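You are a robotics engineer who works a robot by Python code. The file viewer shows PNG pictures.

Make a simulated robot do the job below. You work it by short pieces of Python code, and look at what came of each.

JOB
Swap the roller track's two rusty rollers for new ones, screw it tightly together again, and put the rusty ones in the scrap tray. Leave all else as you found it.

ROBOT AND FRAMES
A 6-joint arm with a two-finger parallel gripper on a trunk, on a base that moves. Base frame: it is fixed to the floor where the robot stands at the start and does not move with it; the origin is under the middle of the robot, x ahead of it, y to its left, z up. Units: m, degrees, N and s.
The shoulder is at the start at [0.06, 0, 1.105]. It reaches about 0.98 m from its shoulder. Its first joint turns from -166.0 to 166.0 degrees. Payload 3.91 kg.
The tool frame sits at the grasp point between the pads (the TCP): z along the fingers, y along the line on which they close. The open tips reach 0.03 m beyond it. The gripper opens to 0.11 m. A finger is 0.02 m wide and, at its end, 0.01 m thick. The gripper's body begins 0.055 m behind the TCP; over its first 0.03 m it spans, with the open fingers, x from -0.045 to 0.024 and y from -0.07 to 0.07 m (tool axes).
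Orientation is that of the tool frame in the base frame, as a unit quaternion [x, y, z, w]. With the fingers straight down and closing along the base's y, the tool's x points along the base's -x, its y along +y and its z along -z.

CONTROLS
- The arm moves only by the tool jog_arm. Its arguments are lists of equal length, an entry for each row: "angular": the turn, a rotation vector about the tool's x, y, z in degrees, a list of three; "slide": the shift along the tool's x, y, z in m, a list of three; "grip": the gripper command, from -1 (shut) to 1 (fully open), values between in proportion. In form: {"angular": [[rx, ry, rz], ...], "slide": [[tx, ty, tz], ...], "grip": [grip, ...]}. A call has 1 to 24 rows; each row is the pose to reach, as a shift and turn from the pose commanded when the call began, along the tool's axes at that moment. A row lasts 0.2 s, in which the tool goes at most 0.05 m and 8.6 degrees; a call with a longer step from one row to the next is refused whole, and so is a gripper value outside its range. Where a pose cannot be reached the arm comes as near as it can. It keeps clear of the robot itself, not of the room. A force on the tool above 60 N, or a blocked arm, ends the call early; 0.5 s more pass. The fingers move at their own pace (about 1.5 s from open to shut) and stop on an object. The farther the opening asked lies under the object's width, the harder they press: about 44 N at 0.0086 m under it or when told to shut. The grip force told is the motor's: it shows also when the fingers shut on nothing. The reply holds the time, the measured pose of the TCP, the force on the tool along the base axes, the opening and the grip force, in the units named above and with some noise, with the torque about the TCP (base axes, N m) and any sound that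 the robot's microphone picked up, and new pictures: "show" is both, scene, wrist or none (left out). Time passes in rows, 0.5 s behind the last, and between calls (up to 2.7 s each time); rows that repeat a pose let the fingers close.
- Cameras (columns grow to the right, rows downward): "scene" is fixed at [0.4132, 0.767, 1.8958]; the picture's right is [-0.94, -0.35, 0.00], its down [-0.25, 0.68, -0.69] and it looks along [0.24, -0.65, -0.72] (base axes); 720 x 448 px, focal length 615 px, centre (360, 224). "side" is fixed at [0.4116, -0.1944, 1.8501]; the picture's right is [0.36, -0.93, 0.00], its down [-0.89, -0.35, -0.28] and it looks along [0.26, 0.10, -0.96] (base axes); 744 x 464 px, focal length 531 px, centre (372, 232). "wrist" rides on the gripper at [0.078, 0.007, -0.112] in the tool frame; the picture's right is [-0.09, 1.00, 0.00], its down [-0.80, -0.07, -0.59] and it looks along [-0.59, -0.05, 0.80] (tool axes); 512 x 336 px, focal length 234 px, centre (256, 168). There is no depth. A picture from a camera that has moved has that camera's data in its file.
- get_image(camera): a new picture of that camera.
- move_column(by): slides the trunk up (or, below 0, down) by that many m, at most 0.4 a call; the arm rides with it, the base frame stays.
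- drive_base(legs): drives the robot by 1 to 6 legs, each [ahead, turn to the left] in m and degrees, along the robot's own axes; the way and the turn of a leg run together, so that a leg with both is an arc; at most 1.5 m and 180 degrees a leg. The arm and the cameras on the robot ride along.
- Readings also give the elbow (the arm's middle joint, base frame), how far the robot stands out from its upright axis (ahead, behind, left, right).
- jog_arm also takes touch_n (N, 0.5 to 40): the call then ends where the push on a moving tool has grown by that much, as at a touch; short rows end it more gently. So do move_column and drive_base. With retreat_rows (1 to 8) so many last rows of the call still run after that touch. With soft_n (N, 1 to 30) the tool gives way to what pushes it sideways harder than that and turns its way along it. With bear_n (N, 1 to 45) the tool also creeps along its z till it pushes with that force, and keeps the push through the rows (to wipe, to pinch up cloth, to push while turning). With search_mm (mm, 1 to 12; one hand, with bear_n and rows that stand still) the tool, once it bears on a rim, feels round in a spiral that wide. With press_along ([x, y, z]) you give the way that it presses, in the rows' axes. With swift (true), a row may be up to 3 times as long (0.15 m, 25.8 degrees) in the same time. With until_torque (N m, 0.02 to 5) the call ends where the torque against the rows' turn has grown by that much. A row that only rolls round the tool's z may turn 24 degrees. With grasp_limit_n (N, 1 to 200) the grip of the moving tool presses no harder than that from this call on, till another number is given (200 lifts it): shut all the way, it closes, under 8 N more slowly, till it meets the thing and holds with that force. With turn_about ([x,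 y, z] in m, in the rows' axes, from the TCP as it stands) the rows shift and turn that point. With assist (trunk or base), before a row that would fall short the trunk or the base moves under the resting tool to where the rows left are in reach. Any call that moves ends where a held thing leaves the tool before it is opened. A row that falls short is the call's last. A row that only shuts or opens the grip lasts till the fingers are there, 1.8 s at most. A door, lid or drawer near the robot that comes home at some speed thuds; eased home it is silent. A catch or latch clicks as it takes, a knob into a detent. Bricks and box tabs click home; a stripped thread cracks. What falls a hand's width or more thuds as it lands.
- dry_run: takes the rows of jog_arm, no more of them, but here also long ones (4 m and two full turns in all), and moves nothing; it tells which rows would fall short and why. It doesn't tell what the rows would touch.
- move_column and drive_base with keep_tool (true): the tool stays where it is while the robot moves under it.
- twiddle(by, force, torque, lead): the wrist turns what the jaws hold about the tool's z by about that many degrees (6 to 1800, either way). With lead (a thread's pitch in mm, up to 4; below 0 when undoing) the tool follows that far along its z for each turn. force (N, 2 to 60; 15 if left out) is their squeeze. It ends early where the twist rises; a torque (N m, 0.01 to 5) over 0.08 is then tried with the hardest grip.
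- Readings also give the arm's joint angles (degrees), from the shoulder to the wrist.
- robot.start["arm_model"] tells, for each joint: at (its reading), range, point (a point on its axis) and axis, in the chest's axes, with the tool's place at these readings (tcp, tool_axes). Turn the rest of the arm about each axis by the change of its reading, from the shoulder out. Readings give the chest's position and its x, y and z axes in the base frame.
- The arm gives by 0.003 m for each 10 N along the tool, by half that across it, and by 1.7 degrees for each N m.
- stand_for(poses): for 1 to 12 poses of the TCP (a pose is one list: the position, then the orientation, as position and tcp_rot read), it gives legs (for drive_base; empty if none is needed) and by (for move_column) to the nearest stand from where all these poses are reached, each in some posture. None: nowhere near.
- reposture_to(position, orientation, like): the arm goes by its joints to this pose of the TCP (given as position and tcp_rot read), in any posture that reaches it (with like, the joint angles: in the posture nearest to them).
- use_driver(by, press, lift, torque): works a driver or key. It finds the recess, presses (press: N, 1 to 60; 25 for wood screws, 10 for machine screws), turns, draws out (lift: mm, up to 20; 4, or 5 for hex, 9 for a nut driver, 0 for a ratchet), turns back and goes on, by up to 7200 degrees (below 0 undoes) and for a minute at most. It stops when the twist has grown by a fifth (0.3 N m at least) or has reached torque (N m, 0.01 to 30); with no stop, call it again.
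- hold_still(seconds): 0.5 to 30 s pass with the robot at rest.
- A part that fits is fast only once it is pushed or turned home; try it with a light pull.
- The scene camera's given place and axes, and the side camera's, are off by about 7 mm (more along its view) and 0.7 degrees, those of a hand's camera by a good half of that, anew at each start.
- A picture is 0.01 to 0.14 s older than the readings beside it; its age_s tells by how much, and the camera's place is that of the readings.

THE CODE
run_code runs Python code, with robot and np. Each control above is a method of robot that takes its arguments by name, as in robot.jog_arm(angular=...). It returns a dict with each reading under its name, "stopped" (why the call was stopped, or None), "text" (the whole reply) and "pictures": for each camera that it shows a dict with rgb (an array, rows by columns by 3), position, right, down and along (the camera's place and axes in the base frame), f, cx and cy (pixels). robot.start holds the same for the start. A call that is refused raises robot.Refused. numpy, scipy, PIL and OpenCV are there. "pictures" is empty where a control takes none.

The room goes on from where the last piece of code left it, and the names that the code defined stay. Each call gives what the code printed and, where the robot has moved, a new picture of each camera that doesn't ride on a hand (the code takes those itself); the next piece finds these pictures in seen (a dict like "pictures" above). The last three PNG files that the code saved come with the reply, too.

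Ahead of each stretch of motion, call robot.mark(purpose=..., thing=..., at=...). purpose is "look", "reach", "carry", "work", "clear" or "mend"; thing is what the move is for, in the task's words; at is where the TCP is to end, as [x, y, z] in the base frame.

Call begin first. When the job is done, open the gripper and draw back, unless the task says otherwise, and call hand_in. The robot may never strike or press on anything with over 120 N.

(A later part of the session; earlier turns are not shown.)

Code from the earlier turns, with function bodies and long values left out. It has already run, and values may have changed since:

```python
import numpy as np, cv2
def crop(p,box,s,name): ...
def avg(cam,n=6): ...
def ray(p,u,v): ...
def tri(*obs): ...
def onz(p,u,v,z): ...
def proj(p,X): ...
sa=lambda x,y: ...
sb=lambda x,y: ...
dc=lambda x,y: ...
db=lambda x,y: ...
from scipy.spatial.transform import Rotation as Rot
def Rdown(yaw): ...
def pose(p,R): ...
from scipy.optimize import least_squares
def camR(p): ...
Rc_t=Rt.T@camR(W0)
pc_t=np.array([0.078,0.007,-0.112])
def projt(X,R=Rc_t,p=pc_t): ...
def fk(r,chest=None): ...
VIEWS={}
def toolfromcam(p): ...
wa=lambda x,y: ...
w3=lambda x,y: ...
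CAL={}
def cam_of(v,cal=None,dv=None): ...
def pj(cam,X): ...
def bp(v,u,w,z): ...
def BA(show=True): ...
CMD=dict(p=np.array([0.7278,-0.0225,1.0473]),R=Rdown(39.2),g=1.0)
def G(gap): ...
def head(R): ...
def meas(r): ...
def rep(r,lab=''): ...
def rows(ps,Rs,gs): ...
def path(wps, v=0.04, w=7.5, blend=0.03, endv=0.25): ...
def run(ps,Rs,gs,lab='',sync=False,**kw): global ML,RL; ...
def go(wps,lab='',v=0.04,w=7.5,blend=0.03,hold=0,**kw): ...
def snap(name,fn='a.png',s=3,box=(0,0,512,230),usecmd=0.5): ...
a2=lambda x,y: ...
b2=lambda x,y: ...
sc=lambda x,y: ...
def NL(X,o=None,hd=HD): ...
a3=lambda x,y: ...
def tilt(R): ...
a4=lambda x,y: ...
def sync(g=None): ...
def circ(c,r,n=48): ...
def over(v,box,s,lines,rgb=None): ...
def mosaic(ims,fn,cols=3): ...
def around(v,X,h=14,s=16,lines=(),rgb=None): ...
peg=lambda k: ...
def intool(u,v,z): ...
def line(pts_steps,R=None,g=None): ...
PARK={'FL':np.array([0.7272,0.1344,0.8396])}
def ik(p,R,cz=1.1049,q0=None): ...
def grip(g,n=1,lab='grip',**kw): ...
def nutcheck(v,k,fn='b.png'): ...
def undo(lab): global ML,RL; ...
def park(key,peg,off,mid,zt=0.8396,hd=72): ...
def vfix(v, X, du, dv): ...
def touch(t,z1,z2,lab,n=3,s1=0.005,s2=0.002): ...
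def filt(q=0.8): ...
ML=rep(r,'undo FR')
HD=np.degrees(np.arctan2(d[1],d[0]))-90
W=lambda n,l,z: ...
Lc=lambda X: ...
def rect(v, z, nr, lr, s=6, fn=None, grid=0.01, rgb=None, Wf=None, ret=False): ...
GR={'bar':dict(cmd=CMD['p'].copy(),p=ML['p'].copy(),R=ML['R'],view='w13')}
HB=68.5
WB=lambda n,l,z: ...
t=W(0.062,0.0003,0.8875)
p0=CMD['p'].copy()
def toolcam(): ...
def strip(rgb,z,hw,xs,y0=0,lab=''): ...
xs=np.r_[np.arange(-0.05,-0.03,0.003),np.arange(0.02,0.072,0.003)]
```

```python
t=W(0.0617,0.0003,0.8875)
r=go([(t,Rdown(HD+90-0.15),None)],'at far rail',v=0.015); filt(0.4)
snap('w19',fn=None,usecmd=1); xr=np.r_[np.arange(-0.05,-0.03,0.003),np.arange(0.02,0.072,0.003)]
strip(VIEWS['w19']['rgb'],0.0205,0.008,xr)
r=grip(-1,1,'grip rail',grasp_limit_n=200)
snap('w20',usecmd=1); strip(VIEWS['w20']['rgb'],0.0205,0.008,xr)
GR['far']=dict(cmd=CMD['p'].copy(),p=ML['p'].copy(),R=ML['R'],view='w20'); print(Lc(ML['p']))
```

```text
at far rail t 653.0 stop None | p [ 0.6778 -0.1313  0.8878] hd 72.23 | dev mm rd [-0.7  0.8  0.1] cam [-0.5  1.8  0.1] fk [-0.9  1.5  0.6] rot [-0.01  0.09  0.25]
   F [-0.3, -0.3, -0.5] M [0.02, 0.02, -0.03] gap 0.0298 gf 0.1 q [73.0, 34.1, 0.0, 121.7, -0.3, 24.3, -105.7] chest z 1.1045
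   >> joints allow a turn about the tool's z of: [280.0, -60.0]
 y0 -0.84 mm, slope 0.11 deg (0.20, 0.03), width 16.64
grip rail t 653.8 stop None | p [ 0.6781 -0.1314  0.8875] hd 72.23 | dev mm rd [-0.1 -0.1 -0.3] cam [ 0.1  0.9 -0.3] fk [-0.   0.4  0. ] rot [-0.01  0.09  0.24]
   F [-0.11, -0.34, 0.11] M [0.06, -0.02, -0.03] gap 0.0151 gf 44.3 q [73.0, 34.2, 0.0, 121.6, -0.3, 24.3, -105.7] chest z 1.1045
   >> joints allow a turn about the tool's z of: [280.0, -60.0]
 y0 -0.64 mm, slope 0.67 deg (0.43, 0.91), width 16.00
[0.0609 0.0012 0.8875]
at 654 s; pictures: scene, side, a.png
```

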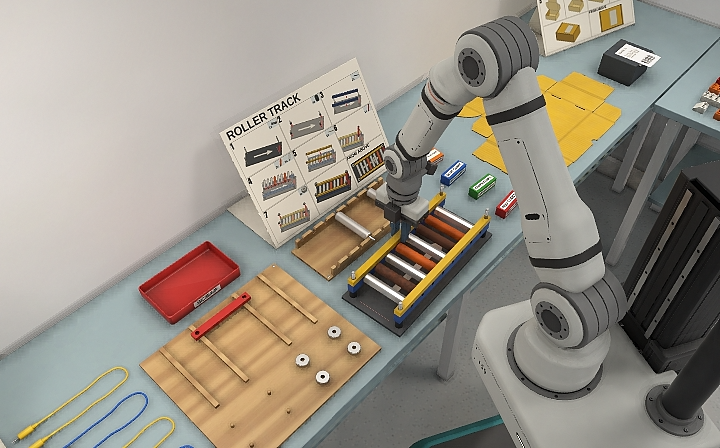

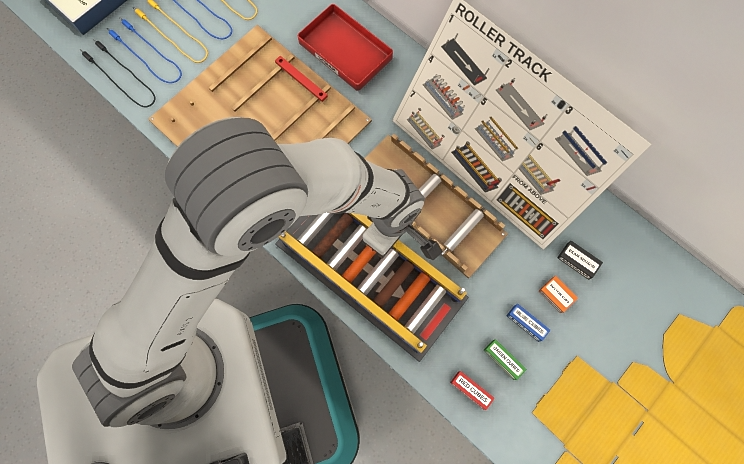

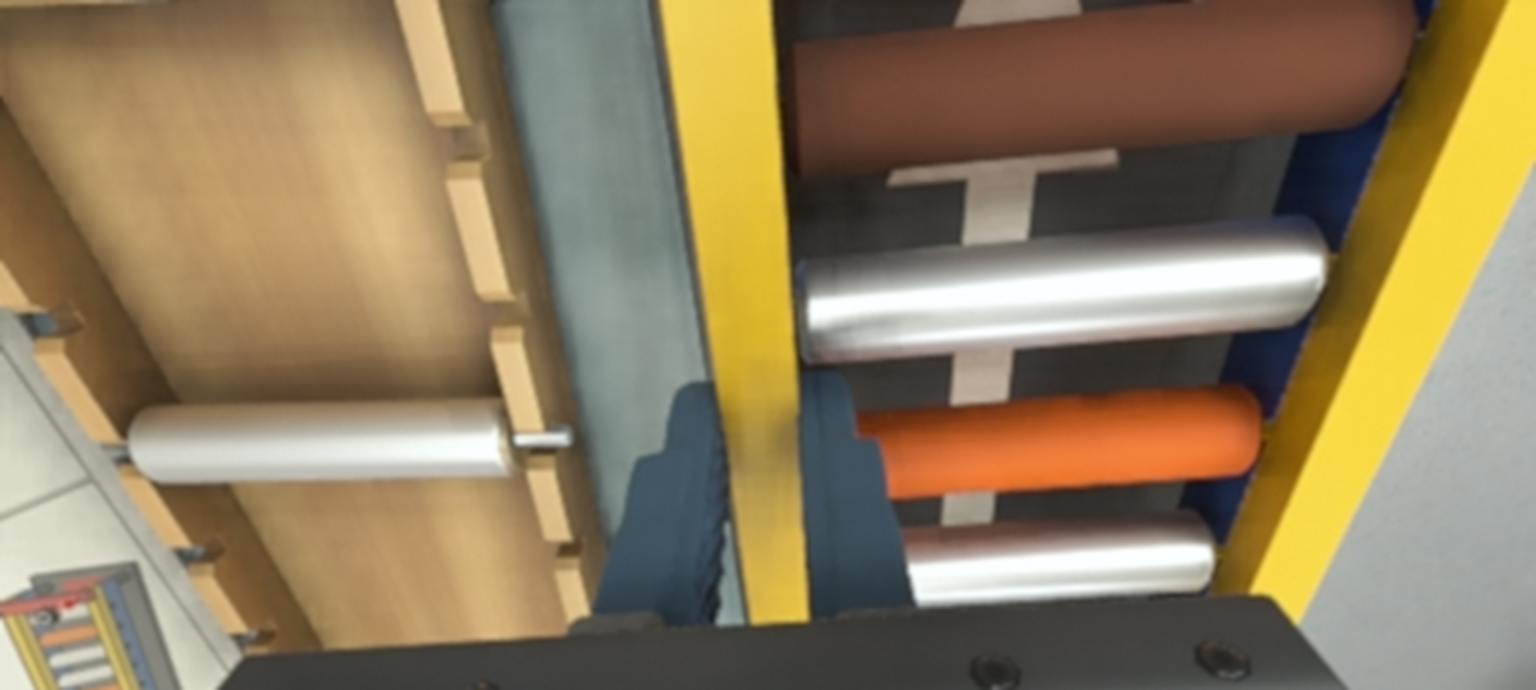

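```python
tb=WB(0.091,0,0)
robot.mark(purpose='carry',thing='far yellow rail',at=[tb[0],tb[1],0.847])
p0=CMD['p'].copy()
r=run(*line([(p0+[0,0,0.052],0.005)]),'lift far rail',touch_n=10)
snap('w21',usecmd=0.5); strip(VIEWS['w21']['rgb'],0.0205,0.008,xr)
REF={'far':dict(S=avg('scene'),D=avg('side'),p=ML['p'].copy(),R=ML['R'],cmd=CMD['p'].copy(),view='w21')}
crop(REF['far']['S'],(335,160,475,300),8,'b.png'); crop(REF['far']['D'],(305,160,485,310),7,'c.png')
```

```text
lift far rail t 656.4 stop None | p [ 0.6786 -0.1323  0.9408] hd 72.20 | dev mm rd [ 0.8 -0.8  1.6] cam [ 0.5 -1.9  0.5] fk [0.  0.4 0.9] rot [0.01 0.08 0.21]
   F [0.2, 0.0, -0.6] M [0.02, 0.02, 0.01] gap 0.015 gf 43.4 q [73.0, 27.5, 0.0, 121.3, -0.2, 31.3, -105.7] chest z 1.1045
   >> joints allow a turn about the tool's z of: [280.0, -60.0]
 y0 -0.05 mm, slope 0.13 deg (0.06, 0.20), width 16.05
at 656 s; pictures: scene, side, a.png, b.png, c.png
```

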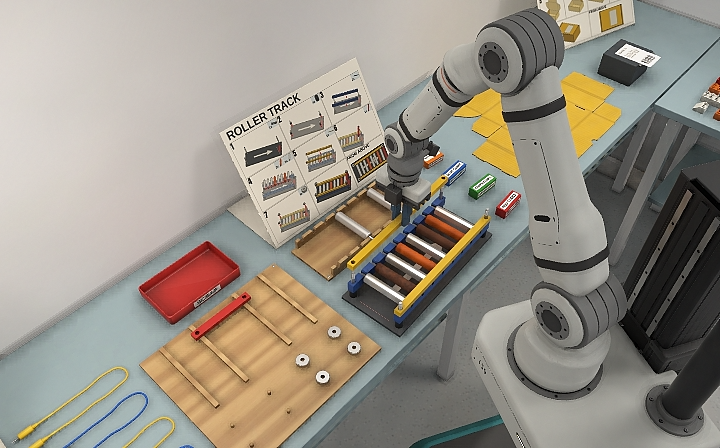

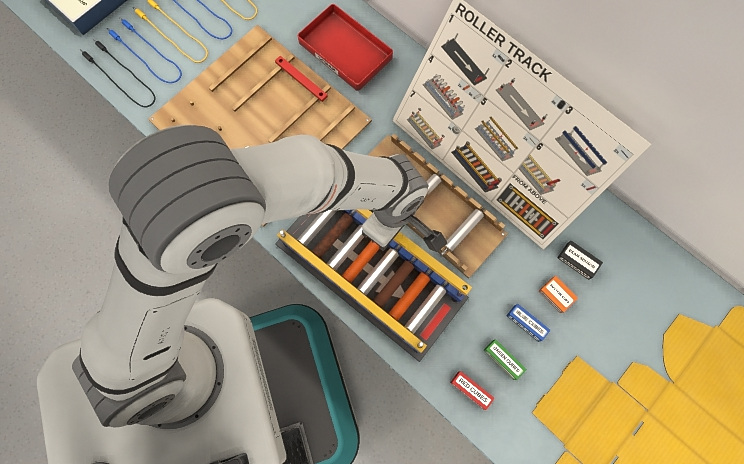

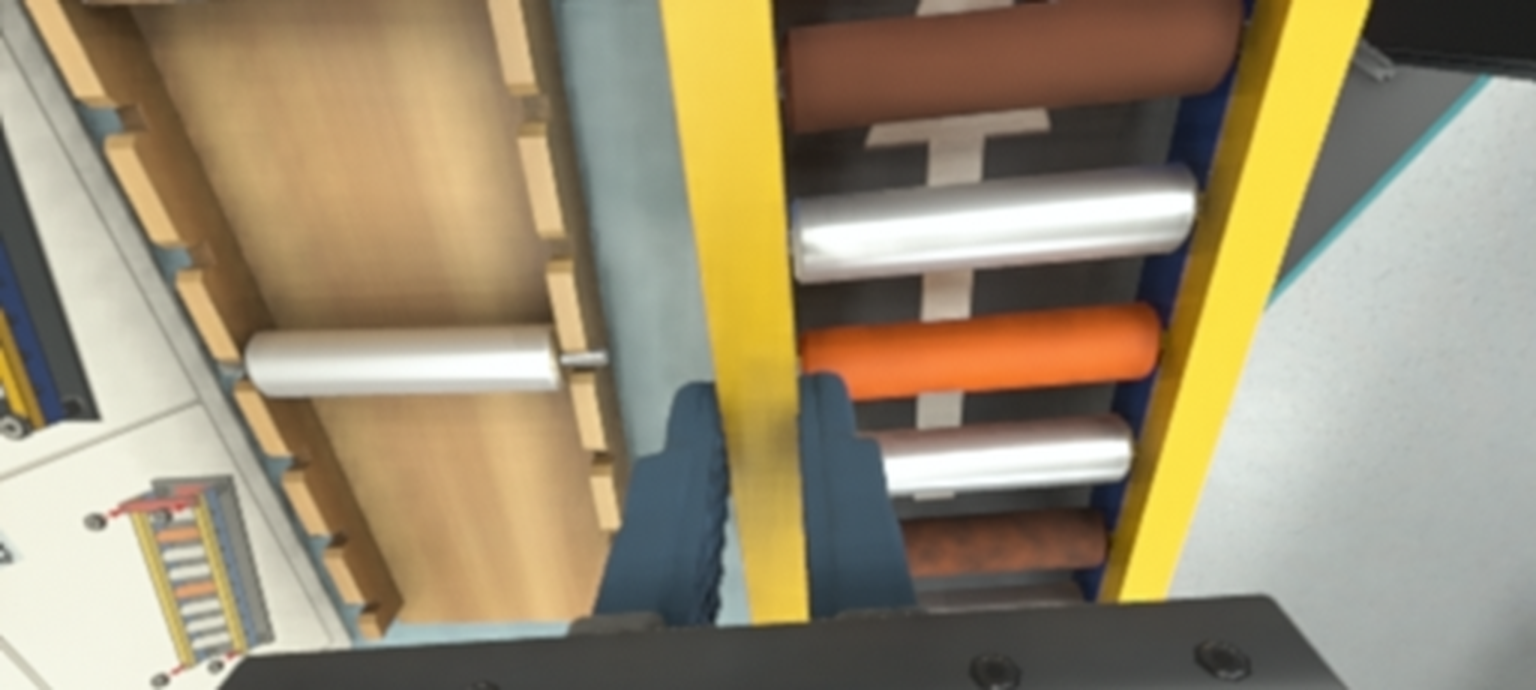

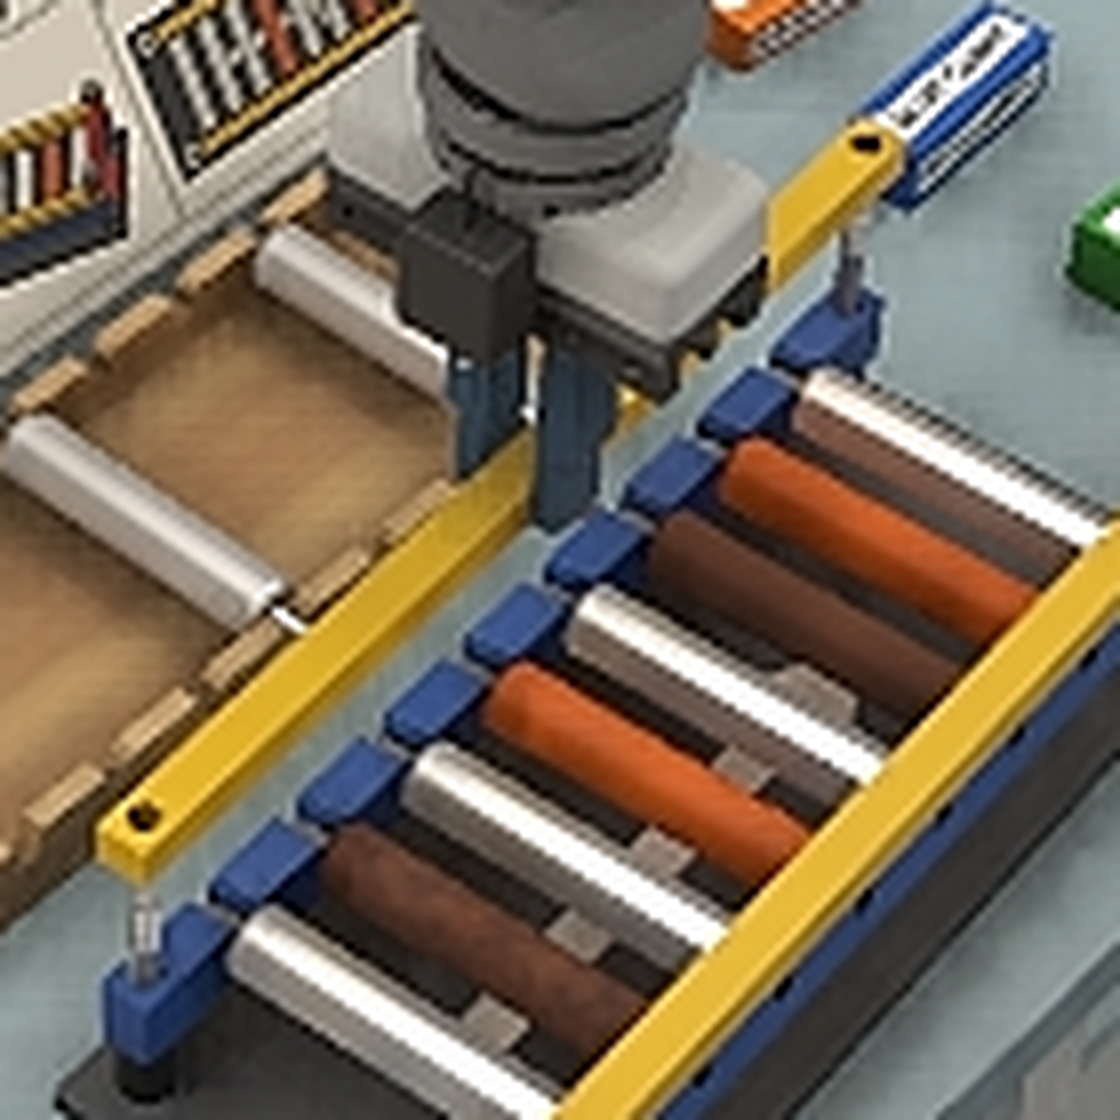

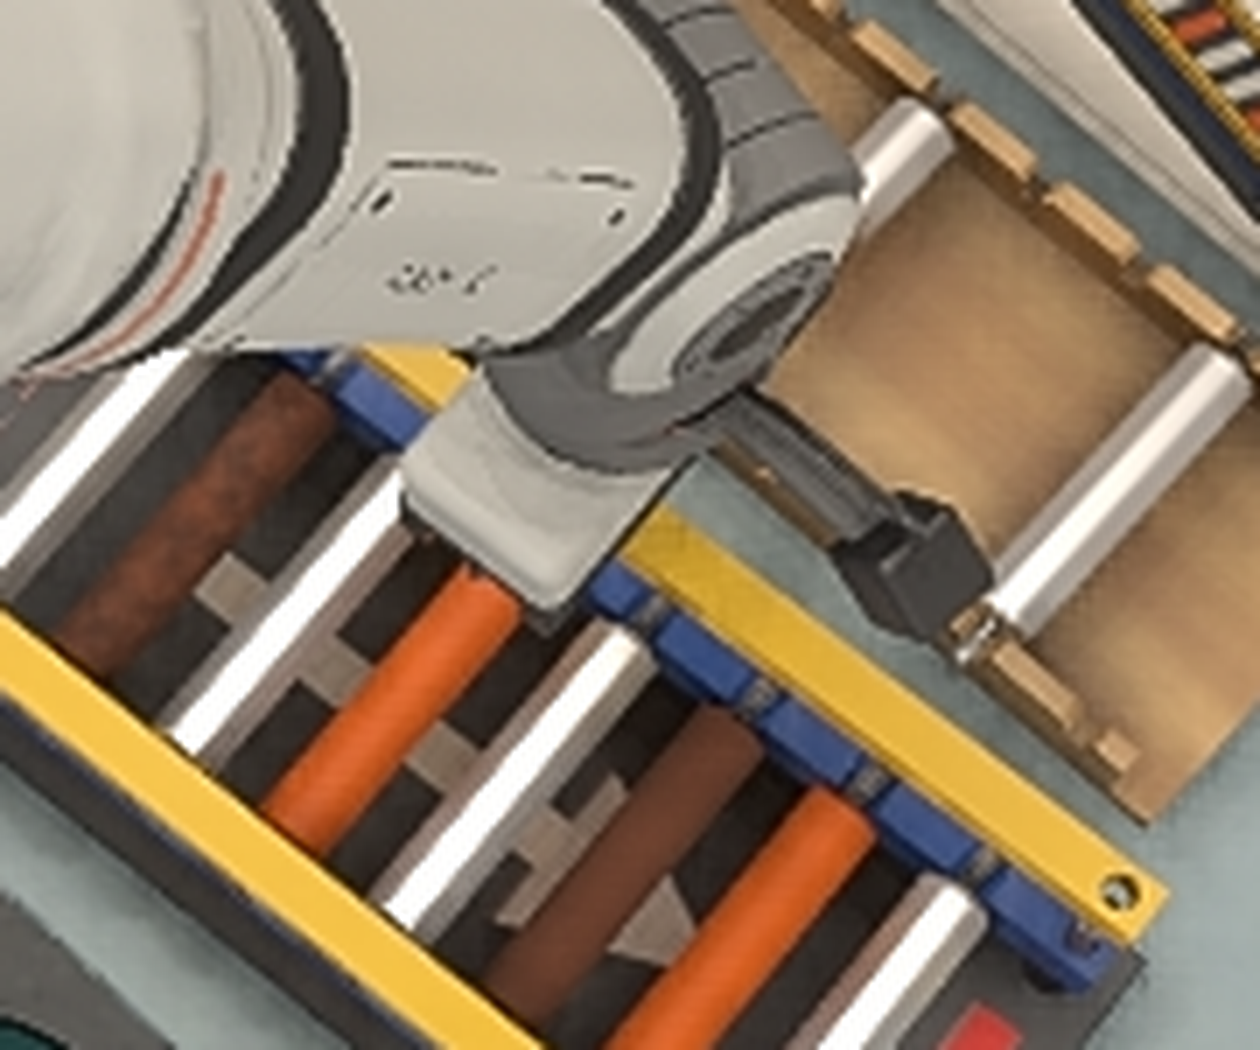

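```python
filt(0.4)
p0=CMD['p'].copy()
r=go([(p0+[0.03,0.035,0.015],None,None),(tb+[-0.025,-0.035,0.935],Rdown(HB+0.5),None),(tb+[0,0,0.89],Rdown(HB),None),(tb+[0,0,0.862],Rdown(HB),None)],'rail over lane',v=0.035,blend=0.025); filt()
r=touch(tb,0.853,0.842,'rail down')
snap('w22',usecmd=0); strip(VIEWS['w22']['rgb'],0.0205,0.008,xr)
PARK['far']=dict(p=ML['p'].copy(),cmd=CMD['p'].copy(),R=ML['R'])
```

```text
rail over lane t 659.8 stop None | p [0.9105 0.2085 0.8615] hd 68.78 | dev mm rd [ 0.1  1.3 -0.2] cam [ 0.2  1.1 -0.3] fk [ 0.   1.2 -1.1] rot [ 0.26 -0.02  0.29]
   F [-0.5, 0.0, -0.8] M [0.0, 0.01, -0.01] gap 0.015 gf 43.3 q [30.4, 51.8, 0.0, 87.7, 0.3, 40.5, -60.1] chest z 1.1045
   >> joints allow a turn about the tool's z of: [230.0, -110.0]
rail down t 661.7 stop stopped in row 7: the force on the tool changed by as much as was asked; the commanded pose now lies on the row's line, as far along as the tool got | p [0.9106 0.2073 0.8491] hd 68.83 | dev mm rd [ 0.2 -0.3  7.3] cam [-0.5 -0.1  6.3] fk [0.5 0.3 7.2] rot [-0.07 -0.07  0.33]
   F [-0.6, 0.1, -0.3] M [0.0, 0.01, 0.03] gap 0.015 gf 44.3 q [30.4, 53.0, 0.0, 87.5, -0.1, 39.4, -59.9] chest z 1.1045
   >> joints allow a turn about the tool's z of: [230.0, -110.0]
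   >> stopped in row 7: the force on the tool changed by as much as was asked; the commanded pose now lies on the row's line, as far along as the tool got
   (synced)
 y0 -0.46 mm, slope 0.45 deg (0.07, 0.83), width 15.55
at 662 s; pictures: scene, side, a.png
```

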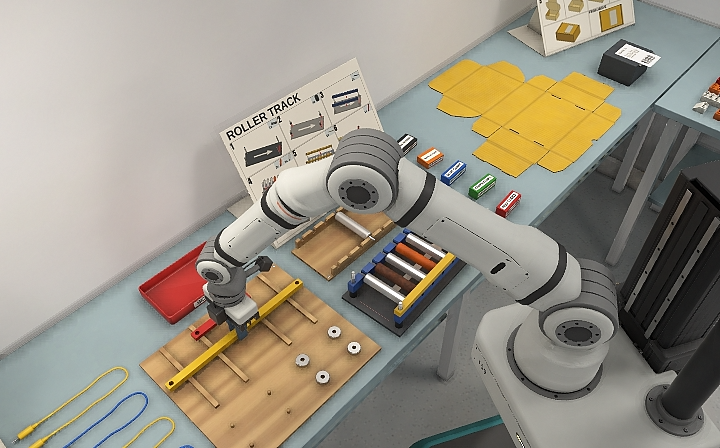

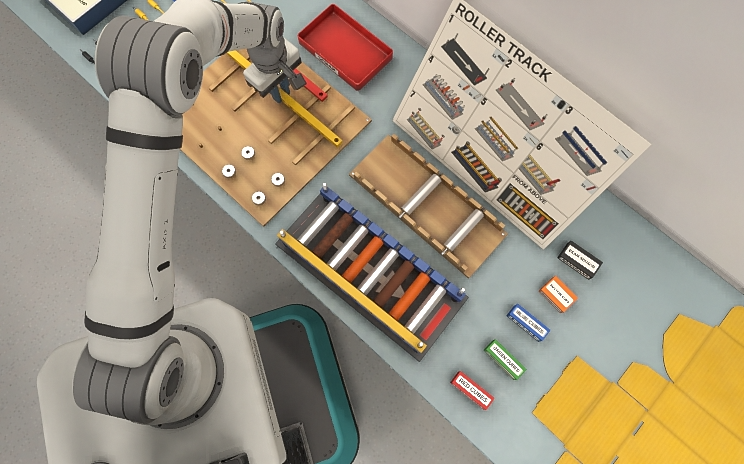

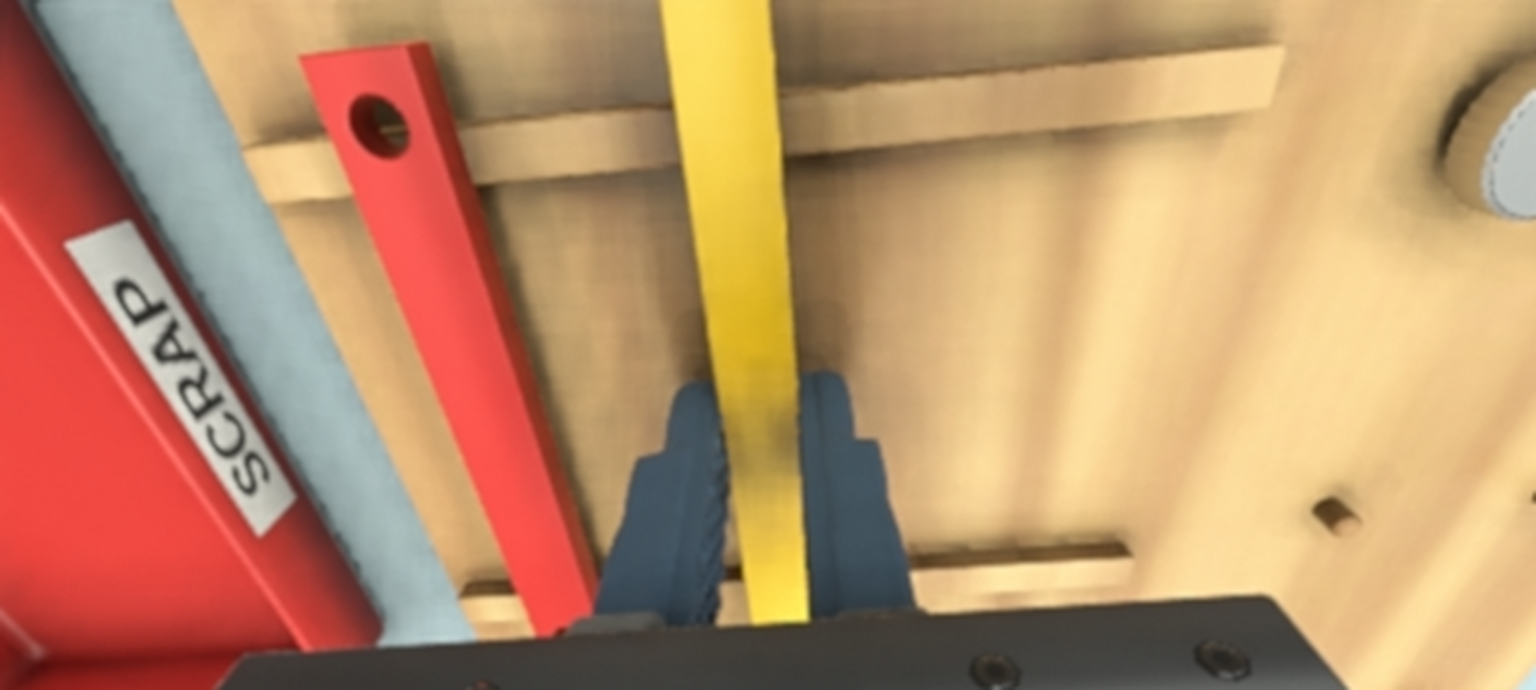

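```python
robot.mark(purpose='clear',thing='far yellow rail',at=CMD['p'].tolist()); grip(G(0.030))
snap('w23',fn=None,usecmd=0); PARK['far']['view']='w23'; strip(VIEWS['w23']['rgb'],0.0205,0.008,xr)
t=W(-0.062,0.0003,0.8875)
robot.mark(purpose='reach',thing='near yellow rail',at=t.tolist())
p0=CMD['p'].copy()
r=go([(p0+[0,0,0.04],None,None),([0.78,0.08,0.95],Rdown(70),None),(t+[0.018,0.015,0.06],Rdown(HD+90-0.15),None),(t+[0,0,0.028],Rdown(HD+90-0.15),None)],'over near rail',v=0.04,blend=0.02); filt()
snap('w24',usecmd=1); print(Lc(CMD['p']))
k=strip(VIEWS['w24']['rgb'],CMD['p'][2]-0.867,0.008,np.arange(-0.06,0.072,0.004))
rect('w24',0.867,(-0.10,-0.02),(-0.09,0.07),8,'b.png');
```

```text
grip t 662.2 stop None | p [0.9104 0.2073 0.8484] hd 68.83 | dev mm rd [ 0.4 -0.2 -0.3] cam [-0.3 -0.  -1.1] fk [-0.3  0.2 -1. ] rot [-0.08  0.    0.33]
   F [-0.21, -0.12, 0.06] M [0.03, 0.02, 0.01] gap 0.0299 gf 0.0 q [30.4, 53.1, 0.0, 87.5, -0.1, 39.5, -59.9] chest z 1.1045
   >> joints allow a turn about the tool's z of: [230.0, -110.0]
 y0 -0.13 mm, slope 0.15 deg (0.09, 0.22), width 16.04
over near rail t 665.6 stop None | p [ 0.5603 -0.095   0.9141] hd 72.16 | dev mm rd [-0.9 -1.1 -1.5] cam [ 0.2 -0.4 -1.3] fk [-0.6  0.4 -1.2] rot [0.11 0.04 0.17]
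   F [-0.1, 0.2, -0.7] M [0.0, 0.01, 0.0] gap 0.0299 gf 0.0 q [79.2, 21.7, 0.0, 141.6, 0.1, 16.8, -112.2] chest z 1.1045
   >> joints allow a turn about the tool's z of: [280.0, -60.0]
[-0.0623 -0.0002  0.9144]
 y0 -0.07 mm, slope 0.05 deg (0.07, 0.02), width 16.64
at 666 s; pictures: scene, side, a.png, b.png
```

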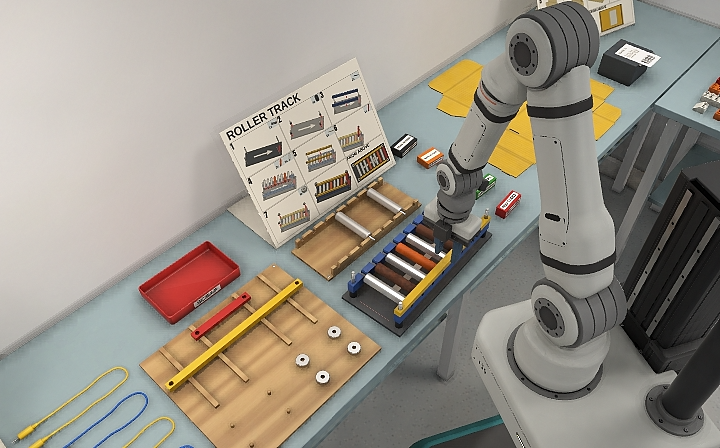

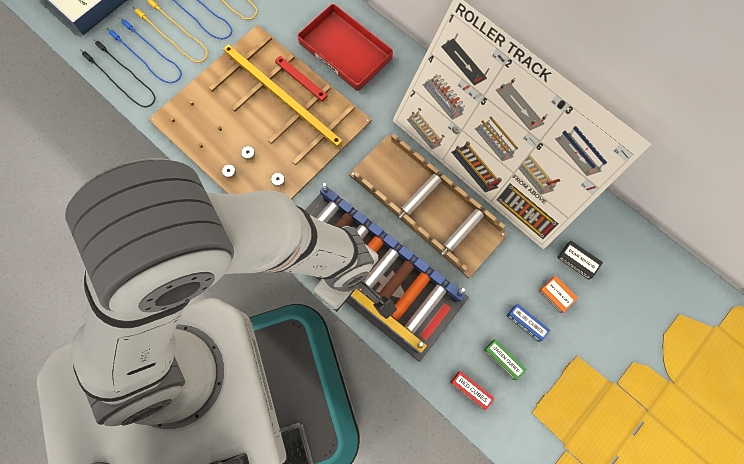

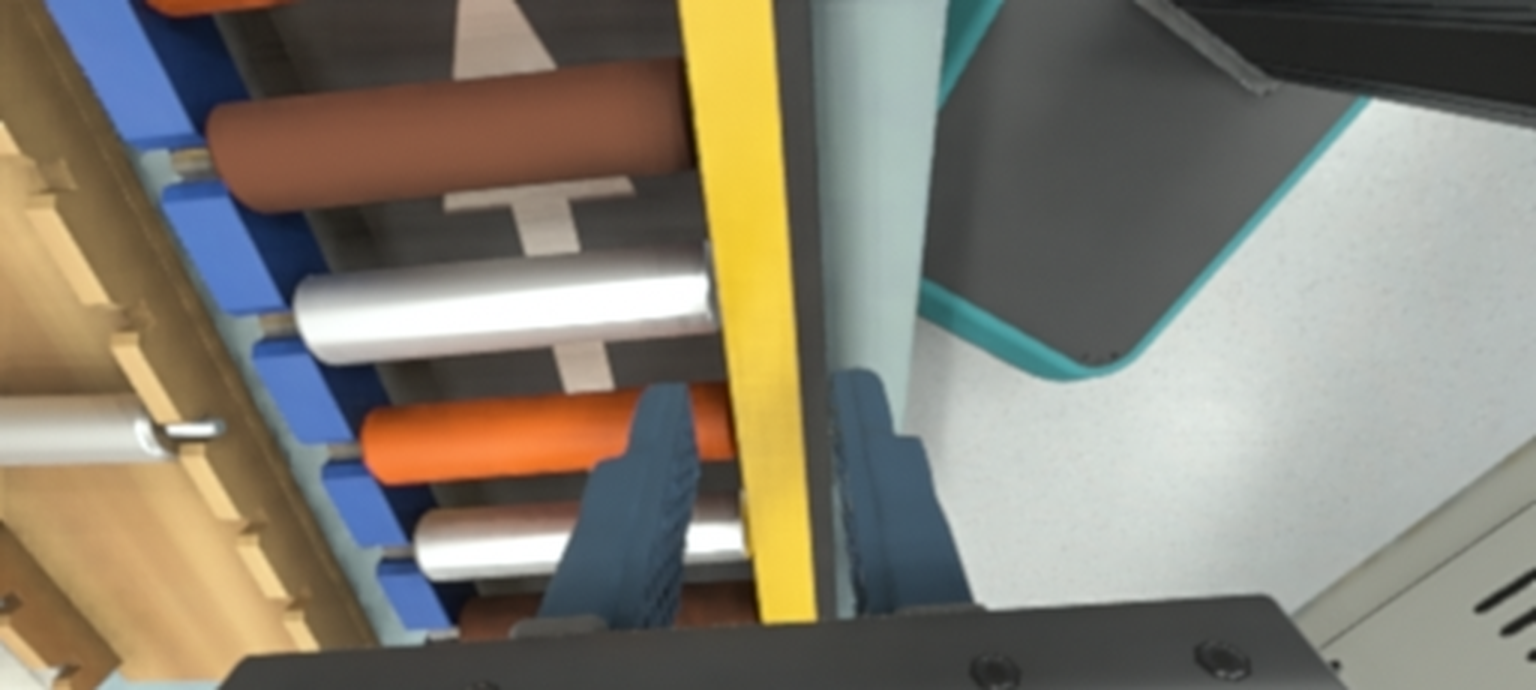

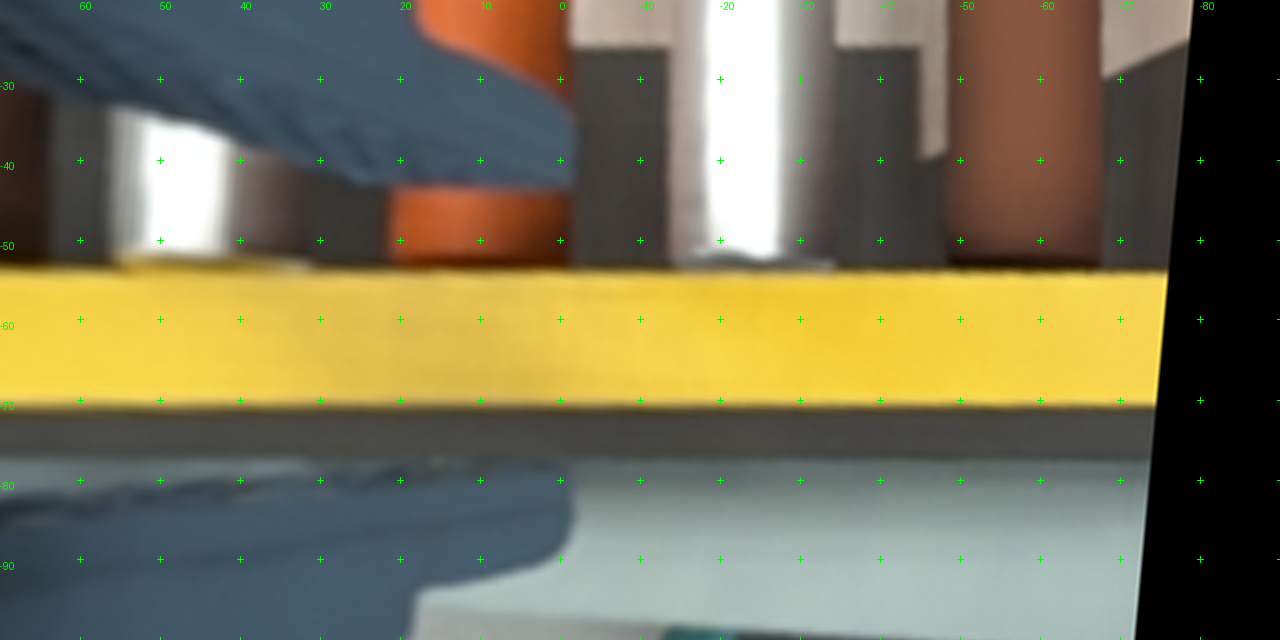

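```python
t=W(-0.0623,0.0002,0.8872)
r=go([(t,None,None)],'at near rail',v=0.015); filt(0.4)
snap('w25',fn=None,usecmd=1); strip(VIEWS['w25']['rgb'],0.0205,0.008,xr)
r=grip(-1,1,'grip rail',grasp_limit_n=200)
snap('w26',fn=None,usecmd=1); strip(VIEWS['w26']['rgb'],0.0205,0.008,xr)
GR['near']=dict(cmd=CMD['p'].copy(),p=ML['p'].copy(),R=ML['R'],view='w26'); print(Lc(ML['p']))
tb=WB(0.032,0,0)
if np.hypot(*r.get('mean force',r['ft_force'])[:2])<3:
    robot.mark(purpose='carry',thing='near yellow rail',at=[tb[0],tb[1],0.848])
    p0=CMD['p'].copy()
    r=run(*line([(p0+[0,0,0.052],0.005)]),'lift near rail',touch_n=10)
    snap('w27',usecmd=0.5); strip(VIEWS['w27']['rgb'],0.0205,0.008,xr)
    REF['near']=dict(S=avg('scene'),D=avg('side'),p=ML['p'].copy(),R=ML['R'],cmd=CMD['p'].copy(),view='w27')
    crop(REF['near']['S'],(375,185,515,325),8,'b.png'); crop(REF['near']['D'],(270,210,450,360),7,'c.png')
```

```text
at near rail t 666.9 stop None | p [ 0.5613 -0.0954  0.8875] hd 72.07 | dev mm rd [ 0.5 -0.7  0.1] cam [ 1.4 -1.4  0.1] fk [ 0.7 -0.7  0.5] rot [-0.01 -0.03  0.08]
   F [-0.8, 0.4, 0.9] M [-0.02, 0.0, -0.02] gap 0.0299 gf 0.0 q [79.2, 26.4, 0.0, 141.5, -0.2, 12.0, -111.8] chest z 1.1045
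   >> joints allow a turn about the tool's z of: [280.0, -60.0]
 y0 0.35 mm, slope 0.01 deg (0.06, -0.05), width 16.54
grip rail t 667.6 stop None | p [ 0.5612 -0.0953  0.8872] hd 72.07 | dev mm rd [ 0.  -0.2 -0.2] cam [ 1.  -0.9 -0.3] fk [-0.1  0.1 -0.2] rot [ 0.01 -0.01  0.08]
   F [-0.25, -0.06, 0.21] M [-0.1, 0.04, -0.03] gap 0.015 gf 44.6 q [79.2, 26.5, 0.0, 141.5, -0.2, 12.0, -111.8] chest z 1.1045
   >> joints allow a turn about the tool's z of: [280.0, -60.0]
 y0 -0.31 mm, slope -0.03 deg (0.02, -0.08), width 16.61
[-0.0615 -0.0004  0.8872]
lift near rail t 670.3 stop None | p [ 0.5605 -0.0954  0.9391] hd 72.09 | dev mm rd [-1.2 -0.4 -1. ] cam [ 0.5 -0.7 -0.1] fk [-0.   0.1  0.4] rot [-0.04 -0.03  0.1 ]
   F [0.5, 0.7, -1.0] M [-0.03, 0.01, 0.01] gap 0.0149 gf 43.5 q [79.2, 17.4, 0.0, 141.2, -0.1, 21.3, -111.9] chest z 1.1045
   >> joints allow a turn about the tool's z of: [280.0, -60.0]
 y0 -0.22 mm, slope -0.04 deg (-0.03, -0.05), width 16.52
at 670 s; pictures: scene, side, a.png, b.png, c.png
```

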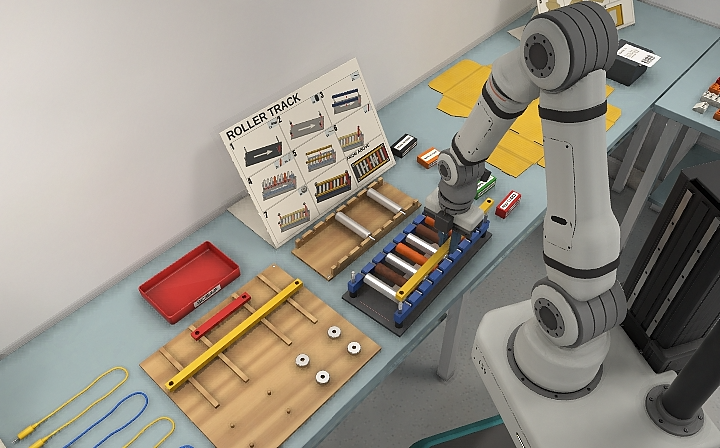

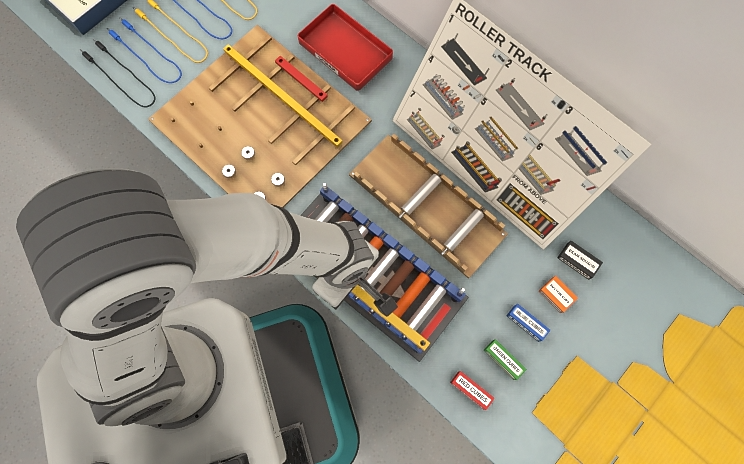

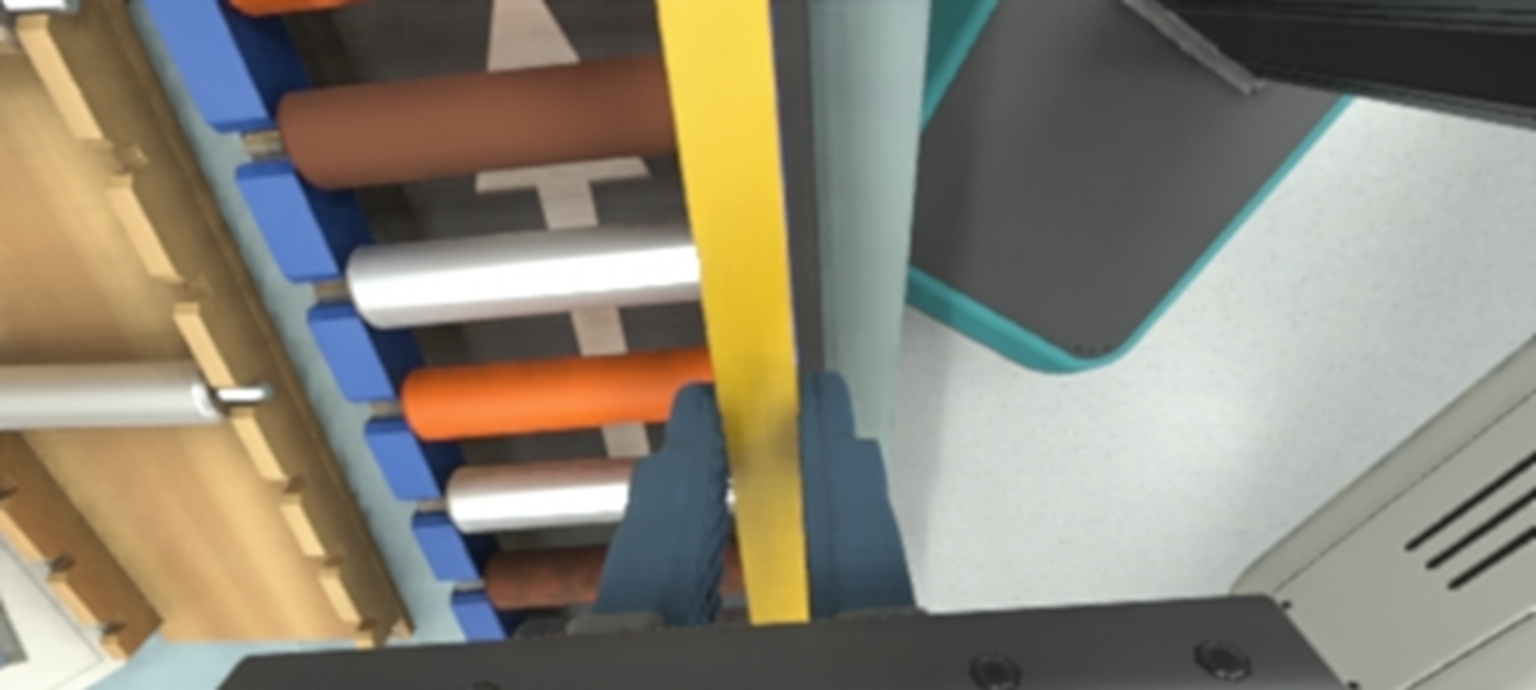

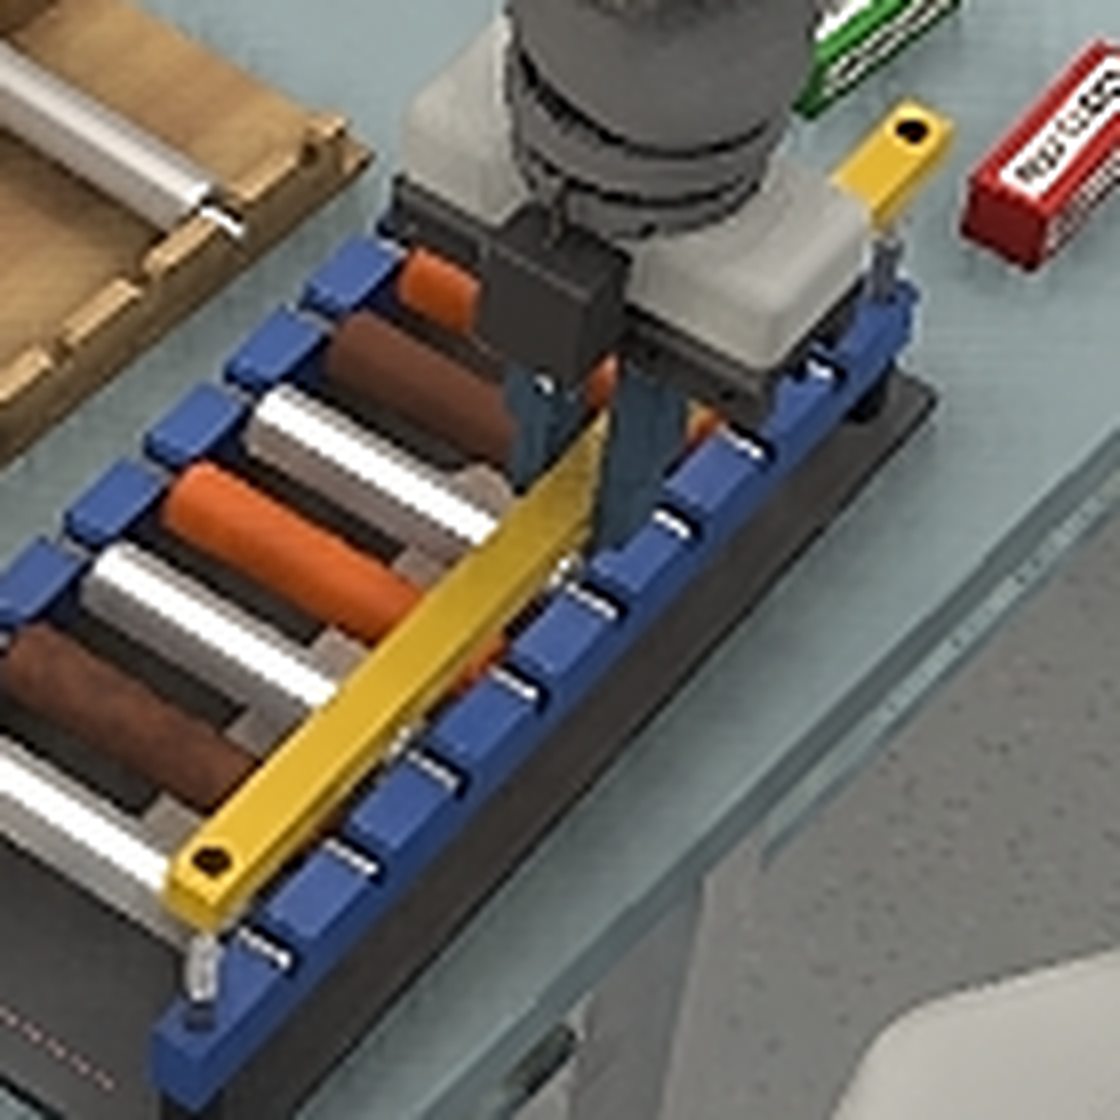

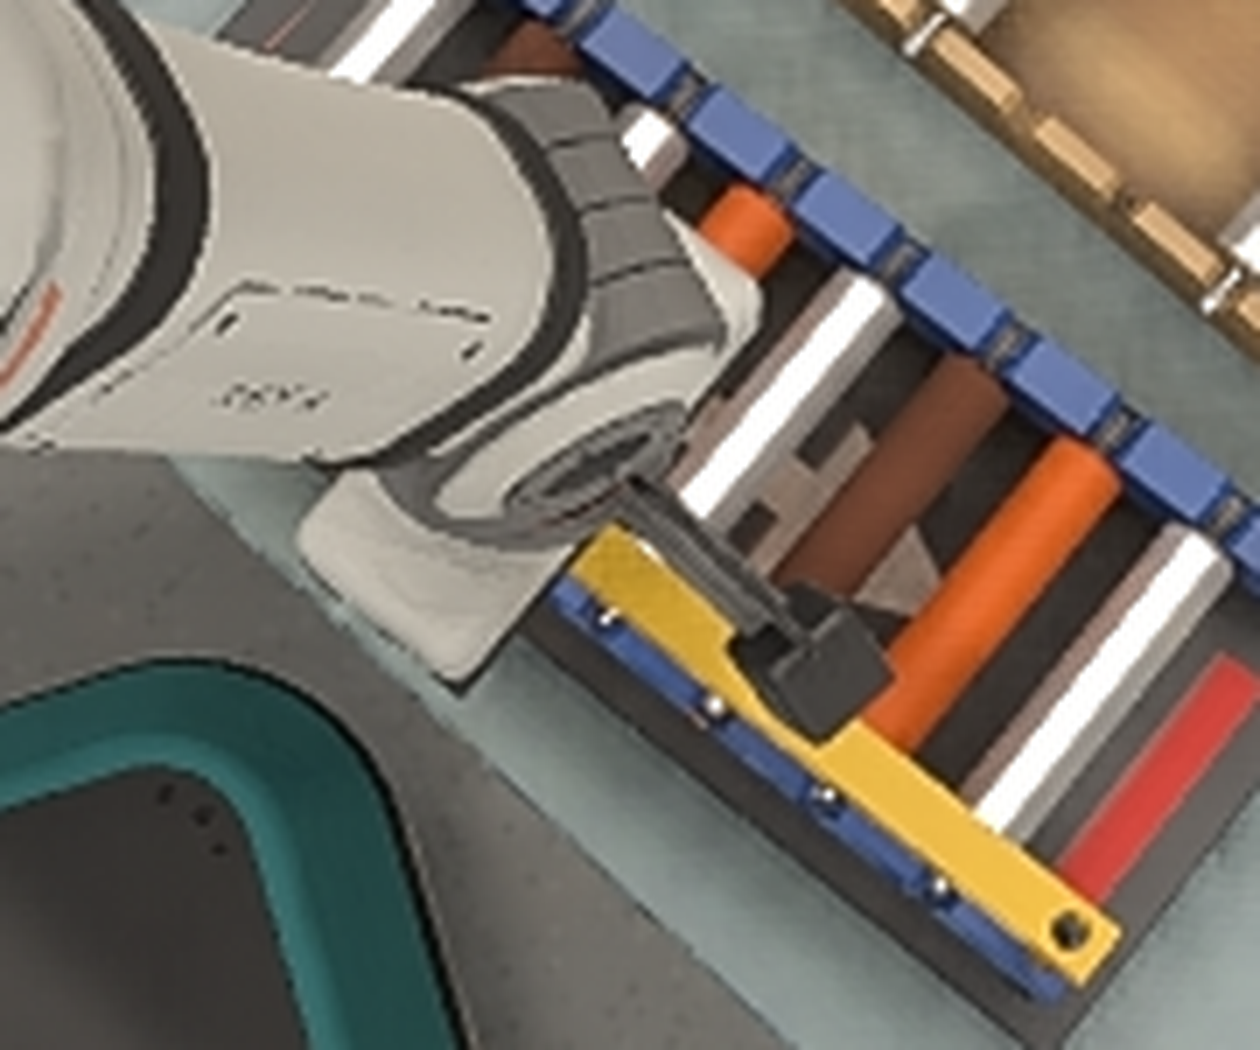

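```python
filt(0.4)
p0=CMD['p'].copy()
r=go([(p0+[0.035,0.035,0.015],None,None),(tb+[-0.022,-0.028,0.945],Rdown(HB+0.5),None),(tb+[0,0,0.895],Rdown(HB),None),(tb+[0,0,0.862],Rdown(HB),None)],'rail over lane',v=0.035,blend=0.022); filt()
r=touch(tb,0.853,0.842,'rail down')
PARK['near']=dict(p=ML['p'].copy(),cmd=CMD['p'].copy(),R=ML['R'])
if 0.845<ML['p'][2]<0.851:
    robot.mark(purpose='clear',thing='near yellow rail',at=CMD['p'].tolist()); grip(G(0.028))
snap('w28',usecmd=0); PARK['near']['view']='w28'; strip(VIEWS['w28']['rgb'],0.0205,0.008,xr)
def onx(u,v,x):
    o,R_,f,cx,cy=toolcam();d=R_@np.array([(u-cx)/f,(v-cy)/f,1]);return o+d*(x-o[0])/d[0]
crop(VIEWS['w28']['rgb'],(170,110,340,215),8,'b.png')
```

```text
rail over lane t 674.0 stop None | p [0.8551 0.2311 0.8628] hd 68.90 | dev mm rd [-0.9  2.5  0.8] cam [0.5 0.9 1.2] fk [-0.2  2.5  0.6] rot [-0.09  0.    0.4 ]
   F [0.2, 0.5, -0.1] M [-0.01, 0.01, -0.01] gap 0.0149 gf 43.8 q [27.1, 46.7, 0.0, 99.0, -0.1, 34.3, -56.6] chest z 1.1045
   >> joints allow a turn about the tool's z of: [230.0, -110.0]
rail down t 675.9 stop stopped in row 7: the force on the tool changed by as much as was asked; the commanded pose now lies on the row's line, as far along as the tool got | p [0.855  0.2291 0.8472] hd 68.95 | dev mm rd [-0.5  0.1  5.2] cam [-0.5 -0.1  5.7] fk [-0.5  0.5  4.9] rot [-0.04  0.05  0.45]
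   F [-0.1, 1.0, -0.1] M [0.24, -0.08, 0.06] gap 0.0149 gf 44.4 q [27.3, 48.4, 0.0, 98.8, -0.1, 32.9, -56.9] chest z 1.1045
   >> joints allow a turn about the tool's z of: [230.0, -110.0]
   >> stopped in row 7: the force on the tool changed by as much as was asked; the commanded pose now lies on the row's line, as far along as the tool got
   (synced)
grip t 676.4 stop None | p [0.8555 0.2293 0.8472] hd 68.59 | dev mm rd [-0.5  0.2 -0.5] cam [0.4 0.5 1.2] fk [0.4 0.6 0.1] rot [-0.03 -0.01  0.09]
   F [-0.26, -0.22, 0.5] M [-0.02, 0.01, 0.0] gap 0.0278 gf 0.1 q [27.3, 48.4, 0.0, 98.7, -0.1, 32.9, -56.6] chest z 1.1045
   >> joints allow a turn about the tool's z of: [230.0, -110.0]
 y0 -0.23 mm, slope -0.46 deg (-0.42, -0.51), width 16.42
at 676 s; pictures: scene, side, a.png, b.png
```

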